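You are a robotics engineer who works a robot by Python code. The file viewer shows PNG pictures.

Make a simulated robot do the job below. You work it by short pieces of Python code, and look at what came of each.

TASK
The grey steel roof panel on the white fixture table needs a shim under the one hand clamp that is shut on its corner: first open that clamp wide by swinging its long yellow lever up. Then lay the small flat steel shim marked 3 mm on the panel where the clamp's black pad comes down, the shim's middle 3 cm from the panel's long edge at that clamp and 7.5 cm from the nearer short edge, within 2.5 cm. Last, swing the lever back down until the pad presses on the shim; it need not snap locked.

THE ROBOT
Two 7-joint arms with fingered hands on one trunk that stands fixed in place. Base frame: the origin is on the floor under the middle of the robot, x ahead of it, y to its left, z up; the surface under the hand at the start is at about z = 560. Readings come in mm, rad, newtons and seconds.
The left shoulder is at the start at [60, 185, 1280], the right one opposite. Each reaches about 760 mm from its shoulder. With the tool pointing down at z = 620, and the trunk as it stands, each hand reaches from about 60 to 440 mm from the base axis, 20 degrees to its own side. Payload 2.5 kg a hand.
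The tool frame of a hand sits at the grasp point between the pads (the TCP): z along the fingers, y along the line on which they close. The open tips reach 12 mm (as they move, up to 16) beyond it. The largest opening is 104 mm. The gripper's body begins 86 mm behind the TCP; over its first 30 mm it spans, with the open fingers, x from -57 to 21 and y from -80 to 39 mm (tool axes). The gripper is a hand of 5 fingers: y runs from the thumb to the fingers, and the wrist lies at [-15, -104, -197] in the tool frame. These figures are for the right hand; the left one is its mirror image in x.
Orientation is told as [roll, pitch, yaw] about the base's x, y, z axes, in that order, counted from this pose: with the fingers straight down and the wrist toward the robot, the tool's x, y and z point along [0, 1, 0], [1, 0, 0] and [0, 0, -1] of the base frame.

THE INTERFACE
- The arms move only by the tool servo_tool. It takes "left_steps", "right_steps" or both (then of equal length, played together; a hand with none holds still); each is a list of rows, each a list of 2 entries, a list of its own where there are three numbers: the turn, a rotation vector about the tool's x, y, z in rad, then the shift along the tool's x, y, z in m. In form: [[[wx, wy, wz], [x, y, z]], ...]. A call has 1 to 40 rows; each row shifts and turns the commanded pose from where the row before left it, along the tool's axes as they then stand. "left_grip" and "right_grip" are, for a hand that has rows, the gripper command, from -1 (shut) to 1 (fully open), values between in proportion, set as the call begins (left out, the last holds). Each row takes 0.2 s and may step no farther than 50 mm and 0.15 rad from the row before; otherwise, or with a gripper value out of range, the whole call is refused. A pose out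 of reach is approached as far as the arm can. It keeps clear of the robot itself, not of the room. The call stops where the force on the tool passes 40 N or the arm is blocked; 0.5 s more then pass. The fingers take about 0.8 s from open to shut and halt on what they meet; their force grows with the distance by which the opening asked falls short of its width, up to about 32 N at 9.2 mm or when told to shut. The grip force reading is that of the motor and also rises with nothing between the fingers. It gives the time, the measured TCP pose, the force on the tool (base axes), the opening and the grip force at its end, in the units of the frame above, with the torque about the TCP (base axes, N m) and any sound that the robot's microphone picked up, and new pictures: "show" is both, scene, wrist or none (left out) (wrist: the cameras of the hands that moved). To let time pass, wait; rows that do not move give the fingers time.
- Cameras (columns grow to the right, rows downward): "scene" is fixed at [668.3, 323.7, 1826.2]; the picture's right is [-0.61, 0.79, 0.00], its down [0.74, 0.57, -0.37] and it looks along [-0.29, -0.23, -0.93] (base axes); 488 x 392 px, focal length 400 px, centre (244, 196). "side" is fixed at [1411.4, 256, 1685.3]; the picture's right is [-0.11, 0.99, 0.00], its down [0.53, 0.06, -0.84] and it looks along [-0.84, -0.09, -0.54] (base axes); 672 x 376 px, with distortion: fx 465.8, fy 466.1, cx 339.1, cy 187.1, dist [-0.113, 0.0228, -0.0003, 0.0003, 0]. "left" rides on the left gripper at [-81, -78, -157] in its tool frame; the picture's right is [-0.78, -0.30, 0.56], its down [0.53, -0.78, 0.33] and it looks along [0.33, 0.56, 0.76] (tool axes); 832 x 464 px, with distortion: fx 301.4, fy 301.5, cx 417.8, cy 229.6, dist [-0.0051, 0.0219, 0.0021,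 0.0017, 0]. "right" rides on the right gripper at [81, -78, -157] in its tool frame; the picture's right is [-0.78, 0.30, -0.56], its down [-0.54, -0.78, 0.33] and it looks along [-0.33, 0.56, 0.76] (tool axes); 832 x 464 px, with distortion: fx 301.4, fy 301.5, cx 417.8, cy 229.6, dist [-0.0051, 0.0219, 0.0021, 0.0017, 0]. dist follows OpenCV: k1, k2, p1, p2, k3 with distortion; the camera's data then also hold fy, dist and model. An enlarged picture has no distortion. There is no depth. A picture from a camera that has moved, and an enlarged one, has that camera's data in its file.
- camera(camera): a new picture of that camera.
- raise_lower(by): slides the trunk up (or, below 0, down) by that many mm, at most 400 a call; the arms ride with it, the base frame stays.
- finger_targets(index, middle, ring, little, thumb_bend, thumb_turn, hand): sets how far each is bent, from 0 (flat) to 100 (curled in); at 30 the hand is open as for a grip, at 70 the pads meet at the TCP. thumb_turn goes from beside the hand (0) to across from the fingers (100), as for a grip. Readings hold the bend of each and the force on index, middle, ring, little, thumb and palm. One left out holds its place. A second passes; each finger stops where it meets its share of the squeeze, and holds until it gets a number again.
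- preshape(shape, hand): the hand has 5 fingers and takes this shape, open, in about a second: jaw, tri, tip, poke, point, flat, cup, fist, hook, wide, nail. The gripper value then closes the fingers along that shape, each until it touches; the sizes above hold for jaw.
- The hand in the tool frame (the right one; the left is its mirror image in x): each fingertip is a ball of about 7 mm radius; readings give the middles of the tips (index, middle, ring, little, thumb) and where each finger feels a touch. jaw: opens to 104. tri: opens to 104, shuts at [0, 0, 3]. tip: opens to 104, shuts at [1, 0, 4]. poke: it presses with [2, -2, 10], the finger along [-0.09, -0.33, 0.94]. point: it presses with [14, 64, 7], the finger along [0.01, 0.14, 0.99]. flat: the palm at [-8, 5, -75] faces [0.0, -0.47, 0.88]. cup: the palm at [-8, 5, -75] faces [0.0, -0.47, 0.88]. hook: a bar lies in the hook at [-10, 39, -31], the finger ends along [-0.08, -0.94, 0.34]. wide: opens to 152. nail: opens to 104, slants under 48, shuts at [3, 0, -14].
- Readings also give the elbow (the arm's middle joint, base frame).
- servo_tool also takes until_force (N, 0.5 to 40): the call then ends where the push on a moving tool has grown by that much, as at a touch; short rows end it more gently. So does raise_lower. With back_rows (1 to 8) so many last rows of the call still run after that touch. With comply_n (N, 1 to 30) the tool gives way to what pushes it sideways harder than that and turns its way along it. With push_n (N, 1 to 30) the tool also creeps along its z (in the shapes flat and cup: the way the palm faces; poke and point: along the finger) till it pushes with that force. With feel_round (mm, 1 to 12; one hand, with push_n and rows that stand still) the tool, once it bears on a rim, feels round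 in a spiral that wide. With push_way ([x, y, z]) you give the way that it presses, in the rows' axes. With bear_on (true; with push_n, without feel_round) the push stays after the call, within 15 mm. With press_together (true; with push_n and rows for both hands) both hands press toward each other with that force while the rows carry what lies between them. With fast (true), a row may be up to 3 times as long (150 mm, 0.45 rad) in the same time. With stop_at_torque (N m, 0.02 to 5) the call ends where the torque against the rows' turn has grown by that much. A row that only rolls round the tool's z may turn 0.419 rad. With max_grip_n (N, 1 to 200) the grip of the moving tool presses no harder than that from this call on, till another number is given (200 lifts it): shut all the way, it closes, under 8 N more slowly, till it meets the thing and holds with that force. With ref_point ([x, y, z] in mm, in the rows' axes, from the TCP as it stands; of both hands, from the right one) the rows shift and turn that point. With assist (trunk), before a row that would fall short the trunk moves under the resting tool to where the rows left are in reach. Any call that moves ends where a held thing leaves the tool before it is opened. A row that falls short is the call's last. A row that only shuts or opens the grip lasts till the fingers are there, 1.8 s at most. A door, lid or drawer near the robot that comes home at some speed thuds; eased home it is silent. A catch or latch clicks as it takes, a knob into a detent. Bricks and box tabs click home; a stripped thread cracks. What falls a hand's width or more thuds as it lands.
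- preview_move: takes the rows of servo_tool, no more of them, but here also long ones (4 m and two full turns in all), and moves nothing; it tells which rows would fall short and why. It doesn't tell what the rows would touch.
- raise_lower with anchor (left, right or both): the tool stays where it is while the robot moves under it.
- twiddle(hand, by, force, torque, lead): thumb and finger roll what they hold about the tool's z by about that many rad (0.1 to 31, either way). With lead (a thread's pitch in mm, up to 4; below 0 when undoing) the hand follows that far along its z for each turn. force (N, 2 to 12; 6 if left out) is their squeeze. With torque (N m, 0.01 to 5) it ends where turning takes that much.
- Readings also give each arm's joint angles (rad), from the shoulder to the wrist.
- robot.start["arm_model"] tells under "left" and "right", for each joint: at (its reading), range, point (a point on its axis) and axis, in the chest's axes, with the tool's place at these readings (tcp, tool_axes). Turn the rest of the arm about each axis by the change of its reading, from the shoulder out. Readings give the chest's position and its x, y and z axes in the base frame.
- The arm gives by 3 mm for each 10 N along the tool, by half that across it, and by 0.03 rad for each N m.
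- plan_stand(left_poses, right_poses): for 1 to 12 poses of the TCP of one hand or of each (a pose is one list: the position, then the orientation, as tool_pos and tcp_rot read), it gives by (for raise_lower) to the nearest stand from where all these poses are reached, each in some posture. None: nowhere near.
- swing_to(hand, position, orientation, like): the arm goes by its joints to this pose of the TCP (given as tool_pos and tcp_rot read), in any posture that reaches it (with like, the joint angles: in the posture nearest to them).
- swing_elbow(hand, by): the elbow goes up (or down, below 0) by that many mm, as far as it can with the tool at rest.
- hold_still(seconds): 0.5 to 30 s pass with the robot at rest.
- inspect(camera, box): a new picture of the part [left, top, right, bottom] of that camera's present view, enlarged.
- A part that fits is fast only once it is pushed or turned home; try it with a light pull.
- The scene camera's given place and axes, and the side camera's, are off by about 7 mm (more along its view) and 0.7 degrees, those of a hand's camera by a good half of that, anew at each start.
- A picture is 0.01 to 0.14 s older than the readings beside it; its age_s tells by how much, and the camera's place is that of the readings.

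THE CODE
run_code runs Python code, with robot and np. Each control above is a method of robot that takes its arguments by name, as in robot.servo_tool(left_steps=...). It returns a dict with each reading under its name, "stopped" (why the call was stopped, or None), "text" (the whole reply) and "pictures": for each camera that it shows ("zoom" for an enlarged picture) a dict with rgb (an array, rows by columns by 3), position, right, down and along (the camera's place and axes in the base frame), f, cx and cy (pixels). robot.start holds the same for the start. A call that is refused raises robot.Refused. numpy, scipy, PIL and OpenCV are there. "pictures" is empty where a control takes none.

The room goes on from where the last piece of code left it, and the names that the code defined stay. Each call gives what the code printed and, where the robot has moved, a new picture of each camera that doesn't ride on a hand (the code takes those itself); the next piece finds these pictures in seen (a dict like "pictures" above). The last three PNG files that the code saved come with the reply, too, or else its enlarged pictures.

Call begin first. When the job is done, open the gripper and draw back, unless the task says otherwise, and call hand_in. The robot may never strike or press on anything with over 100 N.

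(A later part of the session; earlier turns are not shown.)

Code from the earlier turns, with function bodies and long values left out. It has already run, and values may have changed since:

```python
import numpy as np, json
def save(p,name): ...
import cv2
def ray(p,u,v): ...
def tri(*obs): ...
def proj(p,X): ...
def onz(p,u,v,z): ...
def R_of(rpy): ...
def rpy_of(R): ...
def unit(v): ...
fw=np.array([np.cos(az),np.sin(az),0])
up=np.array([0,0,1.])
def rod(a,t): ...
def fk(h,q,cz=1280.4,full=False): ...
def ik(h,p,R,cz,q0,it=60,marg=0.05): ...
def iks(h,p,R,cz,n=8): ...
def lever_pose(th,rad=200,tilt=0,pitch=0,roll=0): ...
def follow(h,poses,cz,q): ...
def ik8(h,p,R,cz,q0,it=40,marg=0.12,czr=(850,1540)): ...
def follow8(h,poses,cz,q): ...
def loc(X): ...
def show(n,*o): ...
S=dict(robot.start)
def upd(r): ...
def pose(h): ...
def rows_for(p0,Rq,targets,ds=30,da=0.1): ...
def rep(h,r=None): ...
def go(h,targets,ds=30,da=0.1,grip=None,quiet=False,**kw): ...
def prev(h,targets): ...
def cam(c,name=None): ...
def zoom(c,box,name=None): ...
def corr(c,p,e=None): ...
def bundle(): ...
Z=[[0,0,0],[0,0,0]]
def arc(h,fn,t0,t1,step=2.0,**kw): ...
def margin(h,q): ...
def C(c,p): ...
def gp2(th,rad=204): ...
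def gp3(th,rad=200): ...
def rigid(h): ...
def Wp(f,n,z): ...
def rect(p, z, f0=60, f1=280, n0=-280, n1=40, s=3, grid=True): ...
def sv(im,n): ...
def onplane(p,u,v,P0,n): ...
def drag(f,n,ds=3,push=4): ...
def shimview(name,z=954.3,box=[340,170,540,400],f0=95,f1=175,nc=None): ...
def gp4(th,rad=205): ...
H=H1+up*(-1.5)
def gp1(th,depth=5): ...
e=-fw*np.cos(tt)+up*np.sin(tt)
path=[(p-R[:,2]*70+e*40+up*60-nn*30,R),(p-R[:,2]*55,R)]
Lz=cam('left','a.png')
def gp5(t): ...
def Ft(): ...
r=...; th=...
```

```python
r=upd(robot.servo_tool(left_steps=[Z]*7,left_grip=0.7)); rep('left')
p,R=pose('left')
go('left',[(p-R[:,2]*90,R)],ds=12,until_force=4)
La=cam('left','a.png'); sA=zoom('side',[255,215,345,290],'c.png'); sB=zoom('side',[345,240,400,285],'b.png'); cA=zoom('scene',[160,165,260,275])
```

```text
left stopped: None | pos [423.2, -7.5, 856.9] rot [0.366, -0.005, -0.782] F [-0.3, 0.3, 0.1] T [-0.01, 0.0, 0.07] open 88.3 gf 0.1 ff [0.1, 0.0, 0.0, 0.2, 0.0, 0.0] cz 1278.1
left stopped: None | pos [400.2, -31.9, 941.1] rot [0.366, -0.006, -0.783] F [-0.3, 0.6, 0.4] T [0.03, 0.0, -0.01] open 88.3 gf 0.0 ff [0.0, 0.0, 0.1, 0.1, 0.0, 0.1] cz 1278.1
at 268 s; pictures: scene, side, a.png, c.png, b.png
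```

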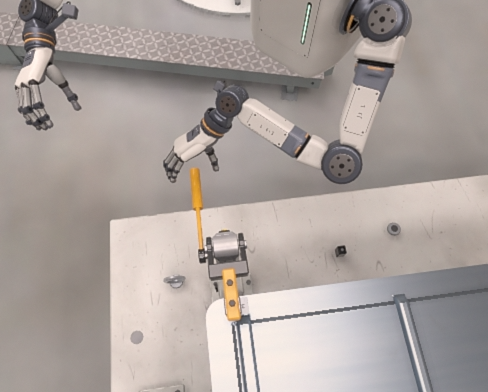

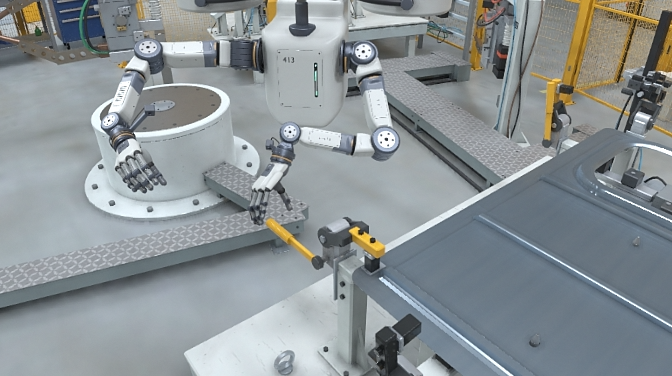

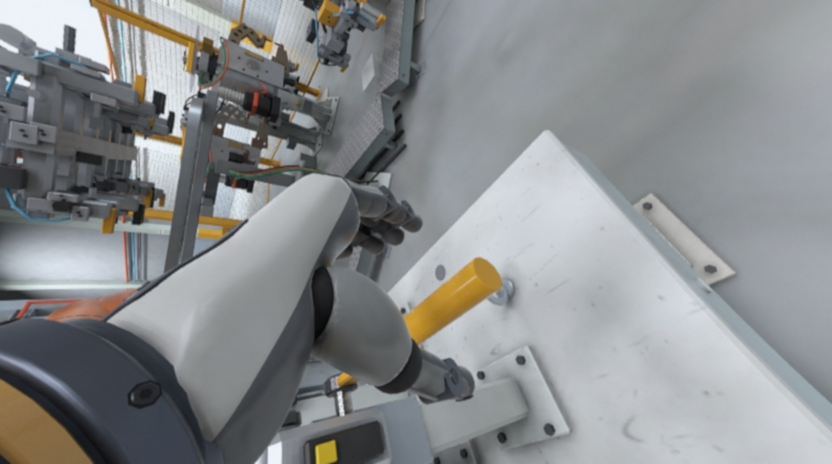

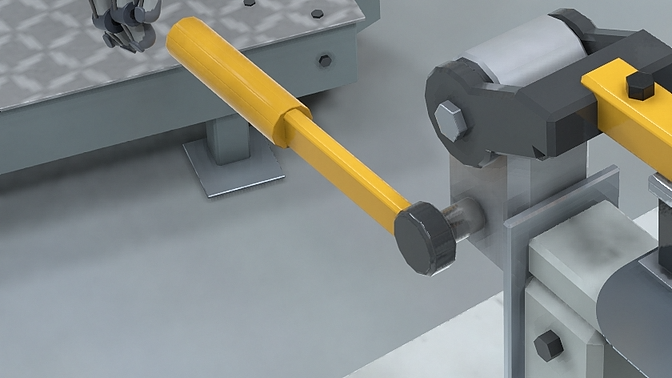

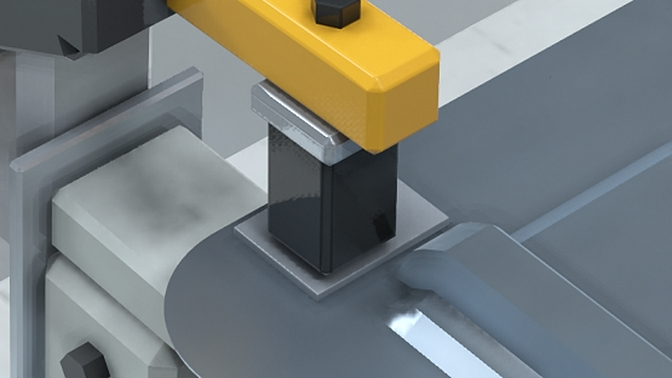

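```python
X,rr=tri((C('side',sA),184,36),(C('left',La),487,275)); l=loc(X); th=float(np.degrees(np.arctan2(l[2],-l[0]))); print(X,rr,l,th)
p,R=lever_pose(th,188,-90,0,90)
r=prev('left',[(p-R[:,2]*50,R),(p+R[:,2]*85,R)])
if 'every row' in r['text']:
    go('left',[(p-R[:,2]*50,R)],ds=15)
    go('left',[(p+R[:,2]*25,R)],ds=10,until_force=3)
    if not S['stopped']:
        r=go('left',[(p+R[:,2]*80,R)],ds=2,until_force=3); print(R.T@(pose('left')[0]-p),r.get('left_touch'))
cam('left','a.png'); zoom('side',[230,170,400,300],'b.png')
```

```text
[388.2 -46.7 898.2] [0.5, 0.5] [-230.8   -1.8  -11.1] -2.7534380000269056
5 every row is in reach
left fingertips at the last pose, as now bent (base frame): [[455.0, -54.0, 811.0], [467.0, -42.0, 812.0], [479.0, -31.0, 817.0], [489.0, -20.0, 834.0], [385.0, 24.0, 812.0]]
left stopped: None | pos [418.6, -18.7, 951.7] rot [0.047, 0.001, -0.786] F [-0.2, -0.2, 0.7] T [-0.02, 0.02, 0.0] open 88.3 gf 0.1 ff [0.0, 0.0, 0.0, 0.1, 0.0, 0.0] cz 1279.5
left stopped: None | pos [420.6, -15.4, 873.5] rot [0.048, 0.0, -0.781] F [-0.7, 0.5, 0.4] T [0.01, -0.03, -0.01] open 88.3 gf 0.0 ff [0.0, 0.1, 0.1, 0.1, 0.1, 0.0] cz 1279.5
left stopped: stopped in row 22 (left hand): the force on the tool changed by as much as was asked; the commanded pose now lies on the row's line, as far along as the tool got | pos [422.7, -17.1, 835.1] rot [0.051, 0.001, -0.792] F [0.8, -1.9, 1.6] T [0.08, 0.01, -0.02] open 88.3 gf 0.1 ff [0.1, 0.1, 0.0, 0.0, 0.0, 1.4] cz 1279.5
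[-0.82  1.63 65.2 ] None
at 278 s; pictures: scene, side, a.png, b.png
```

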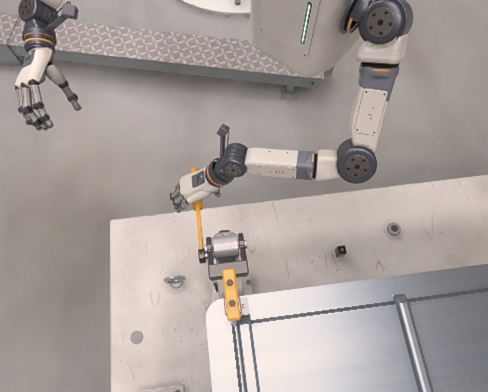

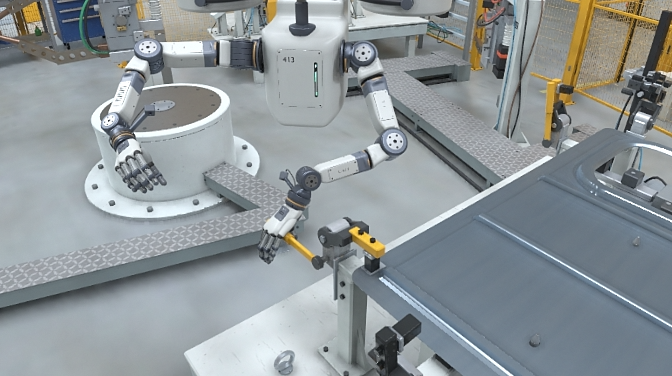

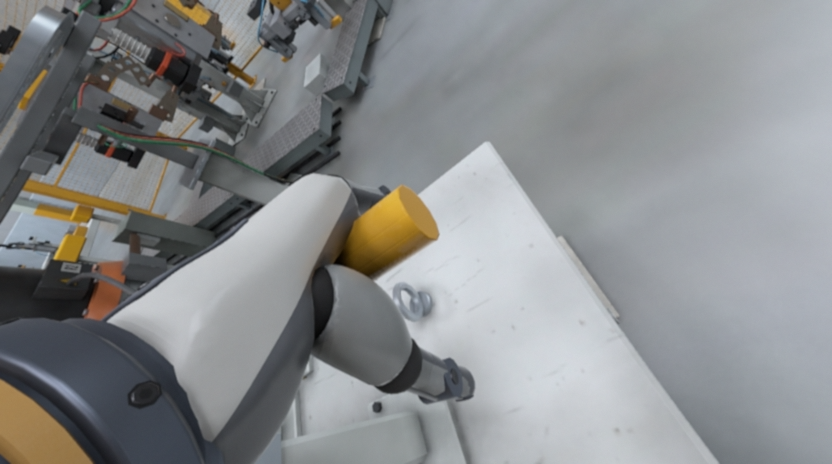

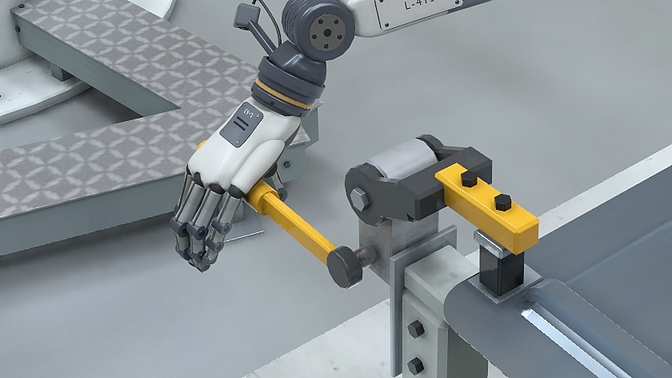

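```python
def lever_px():
    q=zoom('side',[290,235,335,275]); im=np.asarray(q['rgb']).astype(int)
    m=(im[...,0]>170)&(im[...,2]<90)&(im[...,0]-im[...,2]>100)
    ys,xs=np.nonzero(m[:,150:260]); return round(float(ys.mean()),1)
print(lever_px())
for i in range(14):
    r=upd(robot.servo_tool(left_steps=[[[0,0,0],[0,0,0.0015]],Z,Z]))
    F=np.array(r.get('left_mean force',S['left_wrist_force']))
    print(i,S['left_tool_pos'],F,S['left_finger forces'],lever_px(),r['stopped'],[l for l in r['text'].split('\n') if 'sound' in l or 'click' in l])
    if r['stopped'] or F[2]>13: break
sC=zoom('side',[345,240,400,285],'b.png')
```

```text
111.4
0 [422.0, -14.4, 833.8] [ 1.24 -1.3   3.16] [0.0, 0.0, 0.0, 0.0, 0.0, 3.5] 110.5 None []
1 [422.1, -14.5, 833.6] [ 1.04 -1.7   3.34] [0.1, 0.1, 0.0, 0.0, 0.0, 3.8] 111.5 None []
2 [422.5, -14.0, 832.3] [ 0.82 -0.88  3.68] [0.0, 0.0, 0.0, 0.1, 0.0, 4.3] 113.0 None []
3 [422.4, -14.9, 830.7] [ 1.16 -1.33  3.95] [0.0, 0.0, 0.0, 0.0, 0.0, 4.3] 118.2 None []
4 [421.9, -16.3, 829.8] [ 0.82 -1.42  4.17] [0.0, 0.0, 0.0, 0.0, 0.0, 4.2] 117.1 None []
5 [422.1, -16.4, 827.2] [ 1.14 -1.51  4.38] [0.1, 0.1, 0.0, 0.1, 0.0, 4.3] 118.6 None []
6 [422.4, -15.6, 826.4] [ 0.83 -0.74  4.32] [0.0, 0.0, 0.0, 0.0, 0.1, 4.4] 126.8 None []
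7 [423.1, -14.2, 825.3] [ 0.39 -1.81  4.8 ] [0.0, 0.0, 0.0, 0.0, 0.1, 5.0] 123.0 None []
8 [423.2, -14.7, 822.7] [ 0.07 -1.13  5.17] [0.1, 0.0, 0.0, 0.0, 0.0, 5.6] 128.9 None []
9 [424.2, -15.9, 824.2] [ 0.02 -0.92  7.07] [0.0, 0.1, 0.0, 0.0, 0.0, 6.1] 124.4 None []
10 [423.5, -15.9, 822.1] [ 0.33 -0.77  7.95] [0.0, 0.0, 0.1, 0.1, 0.0, 7.8] 128.0 None []
11 [425.1, -16.0, 821.2] [ 0.04 -0.65  9.42] [0.0, 0.0, 0.1, 0.0, 0.1, 9.2] 125.2 None []
12 [425.6, -16.3, 820.7] [-0.65 -0.21 11.11] [0.0, 0.0, 0.0, 0.1, 0.0, 10.3] 125.8 None []
13 [426.0, -16.3, 820.4] [-0.73 -0.79 12.72] [0.0, 0.0, 0.0, 0.0, 0.0, 12.1] 118.5 None []
at 287 s; pictures: scene, side, b.png
```

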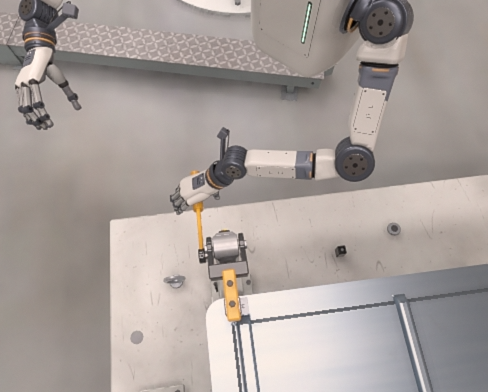

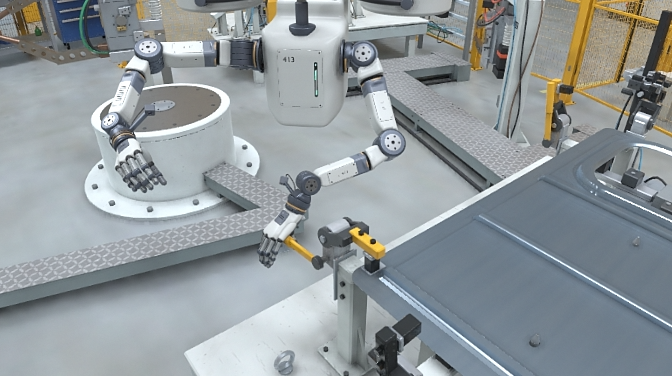

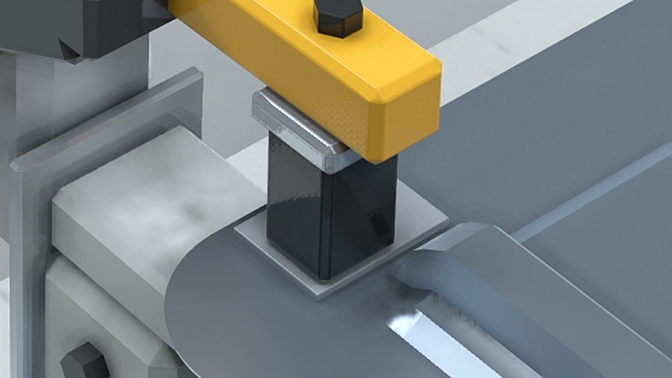

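```python
for i in range(3):
    r=upd(robot.servo_tool(left_steps=[[[0,0,0],[0,0,0.0015]],Z,Z]))
    F=np.array(r.get('left_mean force',S['left_wrist_force'])); print(S['left_tool_pos'],F,r['stopped'])
    if F[2]>17: break
sC=zoom('side',[345,240,400,285],'a.png')
r=upd(robot.servo_tool(left_steps=[[[0,0,0],[0,0,-0.003]]]*6)); rep('left')
p,R=pose('left')
go('left',[(p-R[:,2]*130,R)],ds=12,until_force=4)
upd(robot.hold_still(seconds=3))
La=cam('left'); sA=zoom('side',[255,215,345,290],'c.png'); sD=zoom('side',[345,240,400,285],'b.png')
a=np.asarray(sC['rgb']).astype('f4').mean(2)[0:170,240:460]; b=np.asarray(sD['rgb']).astype('f4').mean(2)[0:170,240:460]; c=np.asarray(sB['rgb']).astype('f4').mean(2)[0:170,240:460]
print('pressed->released',cv2.phaseCorrelate(a,b),'before->released',cv2.phaseCorrelate(c,b))
```

```text
[425.3, -17.0, 819.0] [-1.89 -0.39 14.8 ] None
[425.6, -17.3, 818.8] [-1.23  0.84 16.38] None
[426.8, -15.7, 819.1] [-1.81 -0.45 18.1 ] None
left stopped: None | pos [422.2, -14.4, 827.7] rot [0.05, 0.002, -0.788] F [0.8, -0.6, 0.2] T [0.01, 0.02, -0.01] open 88.3 gf 0.1 ff [0.0, 0.0, 0.0, 0.0, 0.1, 0.1] cz 1278.8
left stopped: None | pos [417.8, -18.6, 956.3] rot [0.048, 0.002, -0.789] F [0.1, 0.4, -0.1] T [0.0, -0.02, 0.01] open 88.3 gf 0.1 ff [0.1, 0.0, 0.0, 0.1, 0.0, 0.0] cz 1278.9
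pressed->released ((0.48062965712250616, -0.2546574243363864), 1.013326299785096) before->released ((0.734003261300515, -0.008846025937103263), 0.5335270722942588)
at 300 s; pictures: scene, side, a.png, c.png, b.png
```

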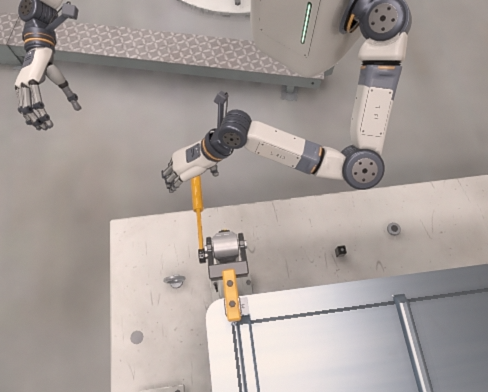

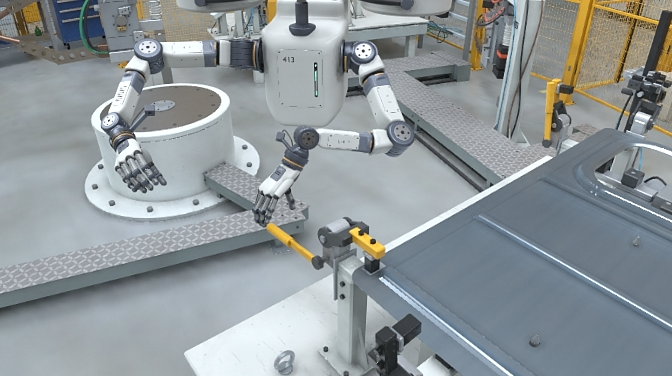

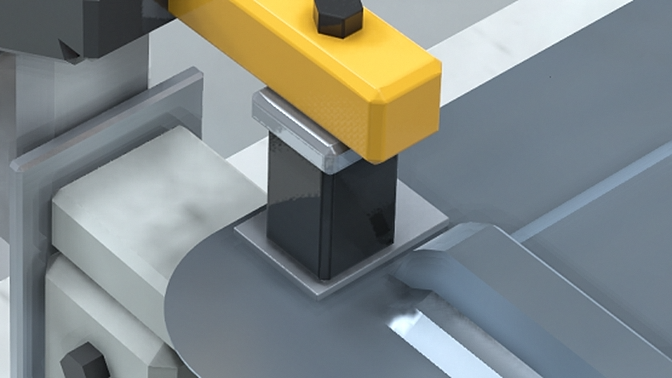

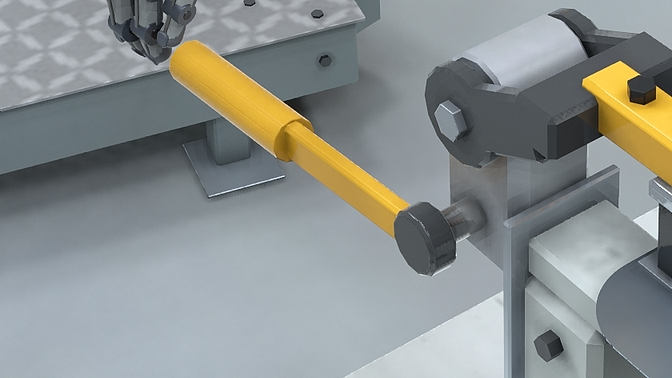

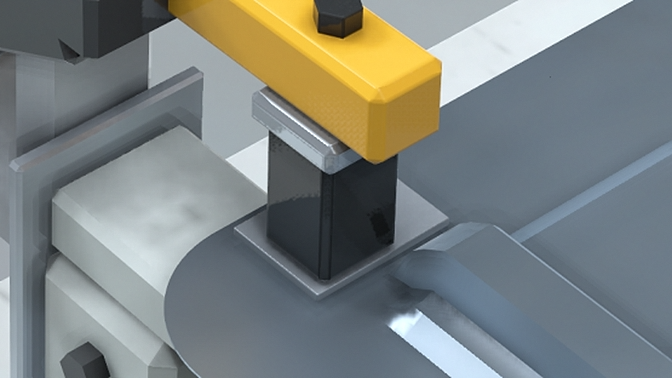

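```python
p,R=pose('left')
path=[(p+np.array([-10,20,130.]),R),(np.array([420,300,1230.]),R_of([0,0,0]))]
r=prev('left',path)
if 'every row' in r['text']: go('left',path,grip=1)
r=upd(robot.servo_tool(right_steps=[Z]*4,right_grip=1)); rep('right')
upd(robot.hold_still(seconds=3))
cF=zoom('scene',[195,260,285,345]); sv(rect(C('scene',cF),951.3,95,185,-130,20,6),'a.png')
sE=zoom('side',[345,240,400,285],'b.png'); zoom('left',[450,130,680,270],'c.png')
a=np.asarray(sC['rgb']).astype('f4').mean(2)[0:170,240:460]; b=np.asarray(sE['rgb']).astype('f4').mean(2)[0:170,240:460]; print(cv2.phaseCorrelate(a,b))
```

```text
9 every row is in reach
left fingertips at the last pose, as now bent (base frame): [[471.0, 294.0, 1226.0], [470.0, 311.0, 1226.0], [471.0, 327.0, 1230.0], [470.0, 342.0, 1246.0], [366.0, 300.0, 1227.0]]
left stopped: None | pos [419.0, 300.4, 1231.1] rot [-0.003, -0.003, 0.002] F [0.5, -0.1, -0.2] T [0.05, 0.03, 0.0] open 98.6 gf 0.1 ff [0.0, 0.1, 0.0, 0.0, 0.1, 0.1] cz 1278.9
right stopped: None | pos [521.7, -279.8, 1098.3] rot [0.612, -0.523, 0.261] F [0.2, 0.6, 0.1] T [0.0, -0.01, 0.02] open 103.2 gf 0.0 ff [0.0, 0.0, 0.0, 0.0, 0.0, 0.0] cz 1278.9
((0.48542776827815715, -0.25601841215983256), 1.0184582681538146)
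at 308 s; pictures: scene, side, a.png, b.png, c.png
```

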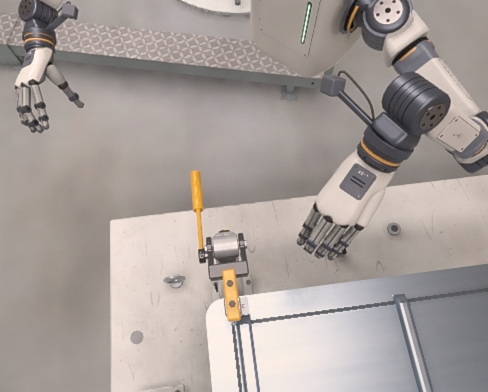

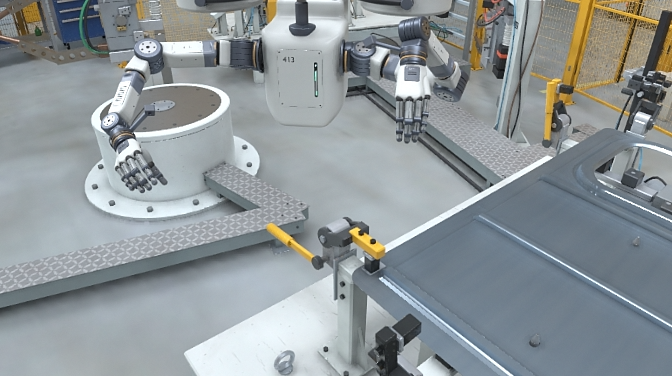

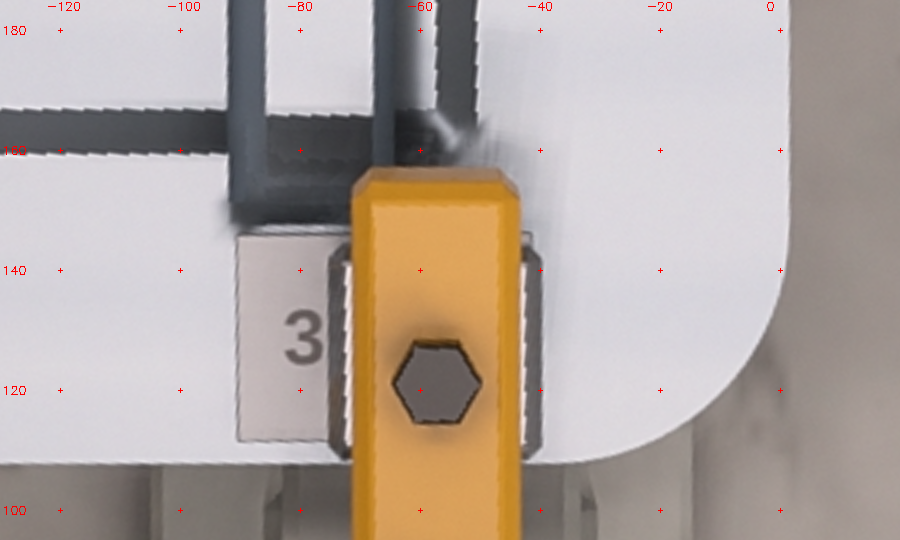

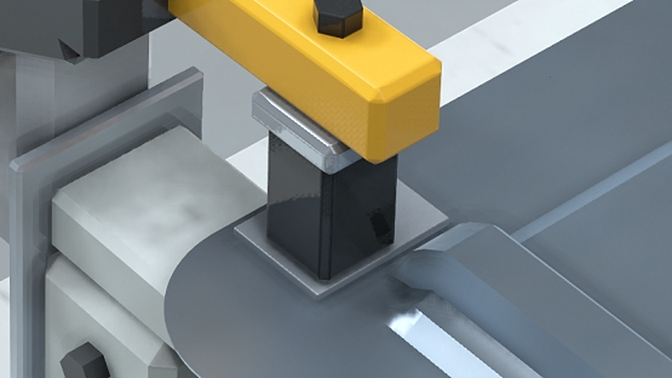

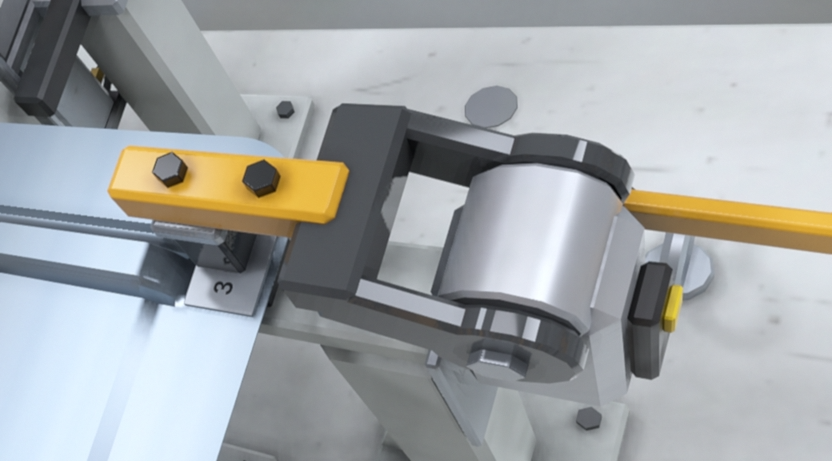

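Request:
hand_in()

```text
Handed in.
```

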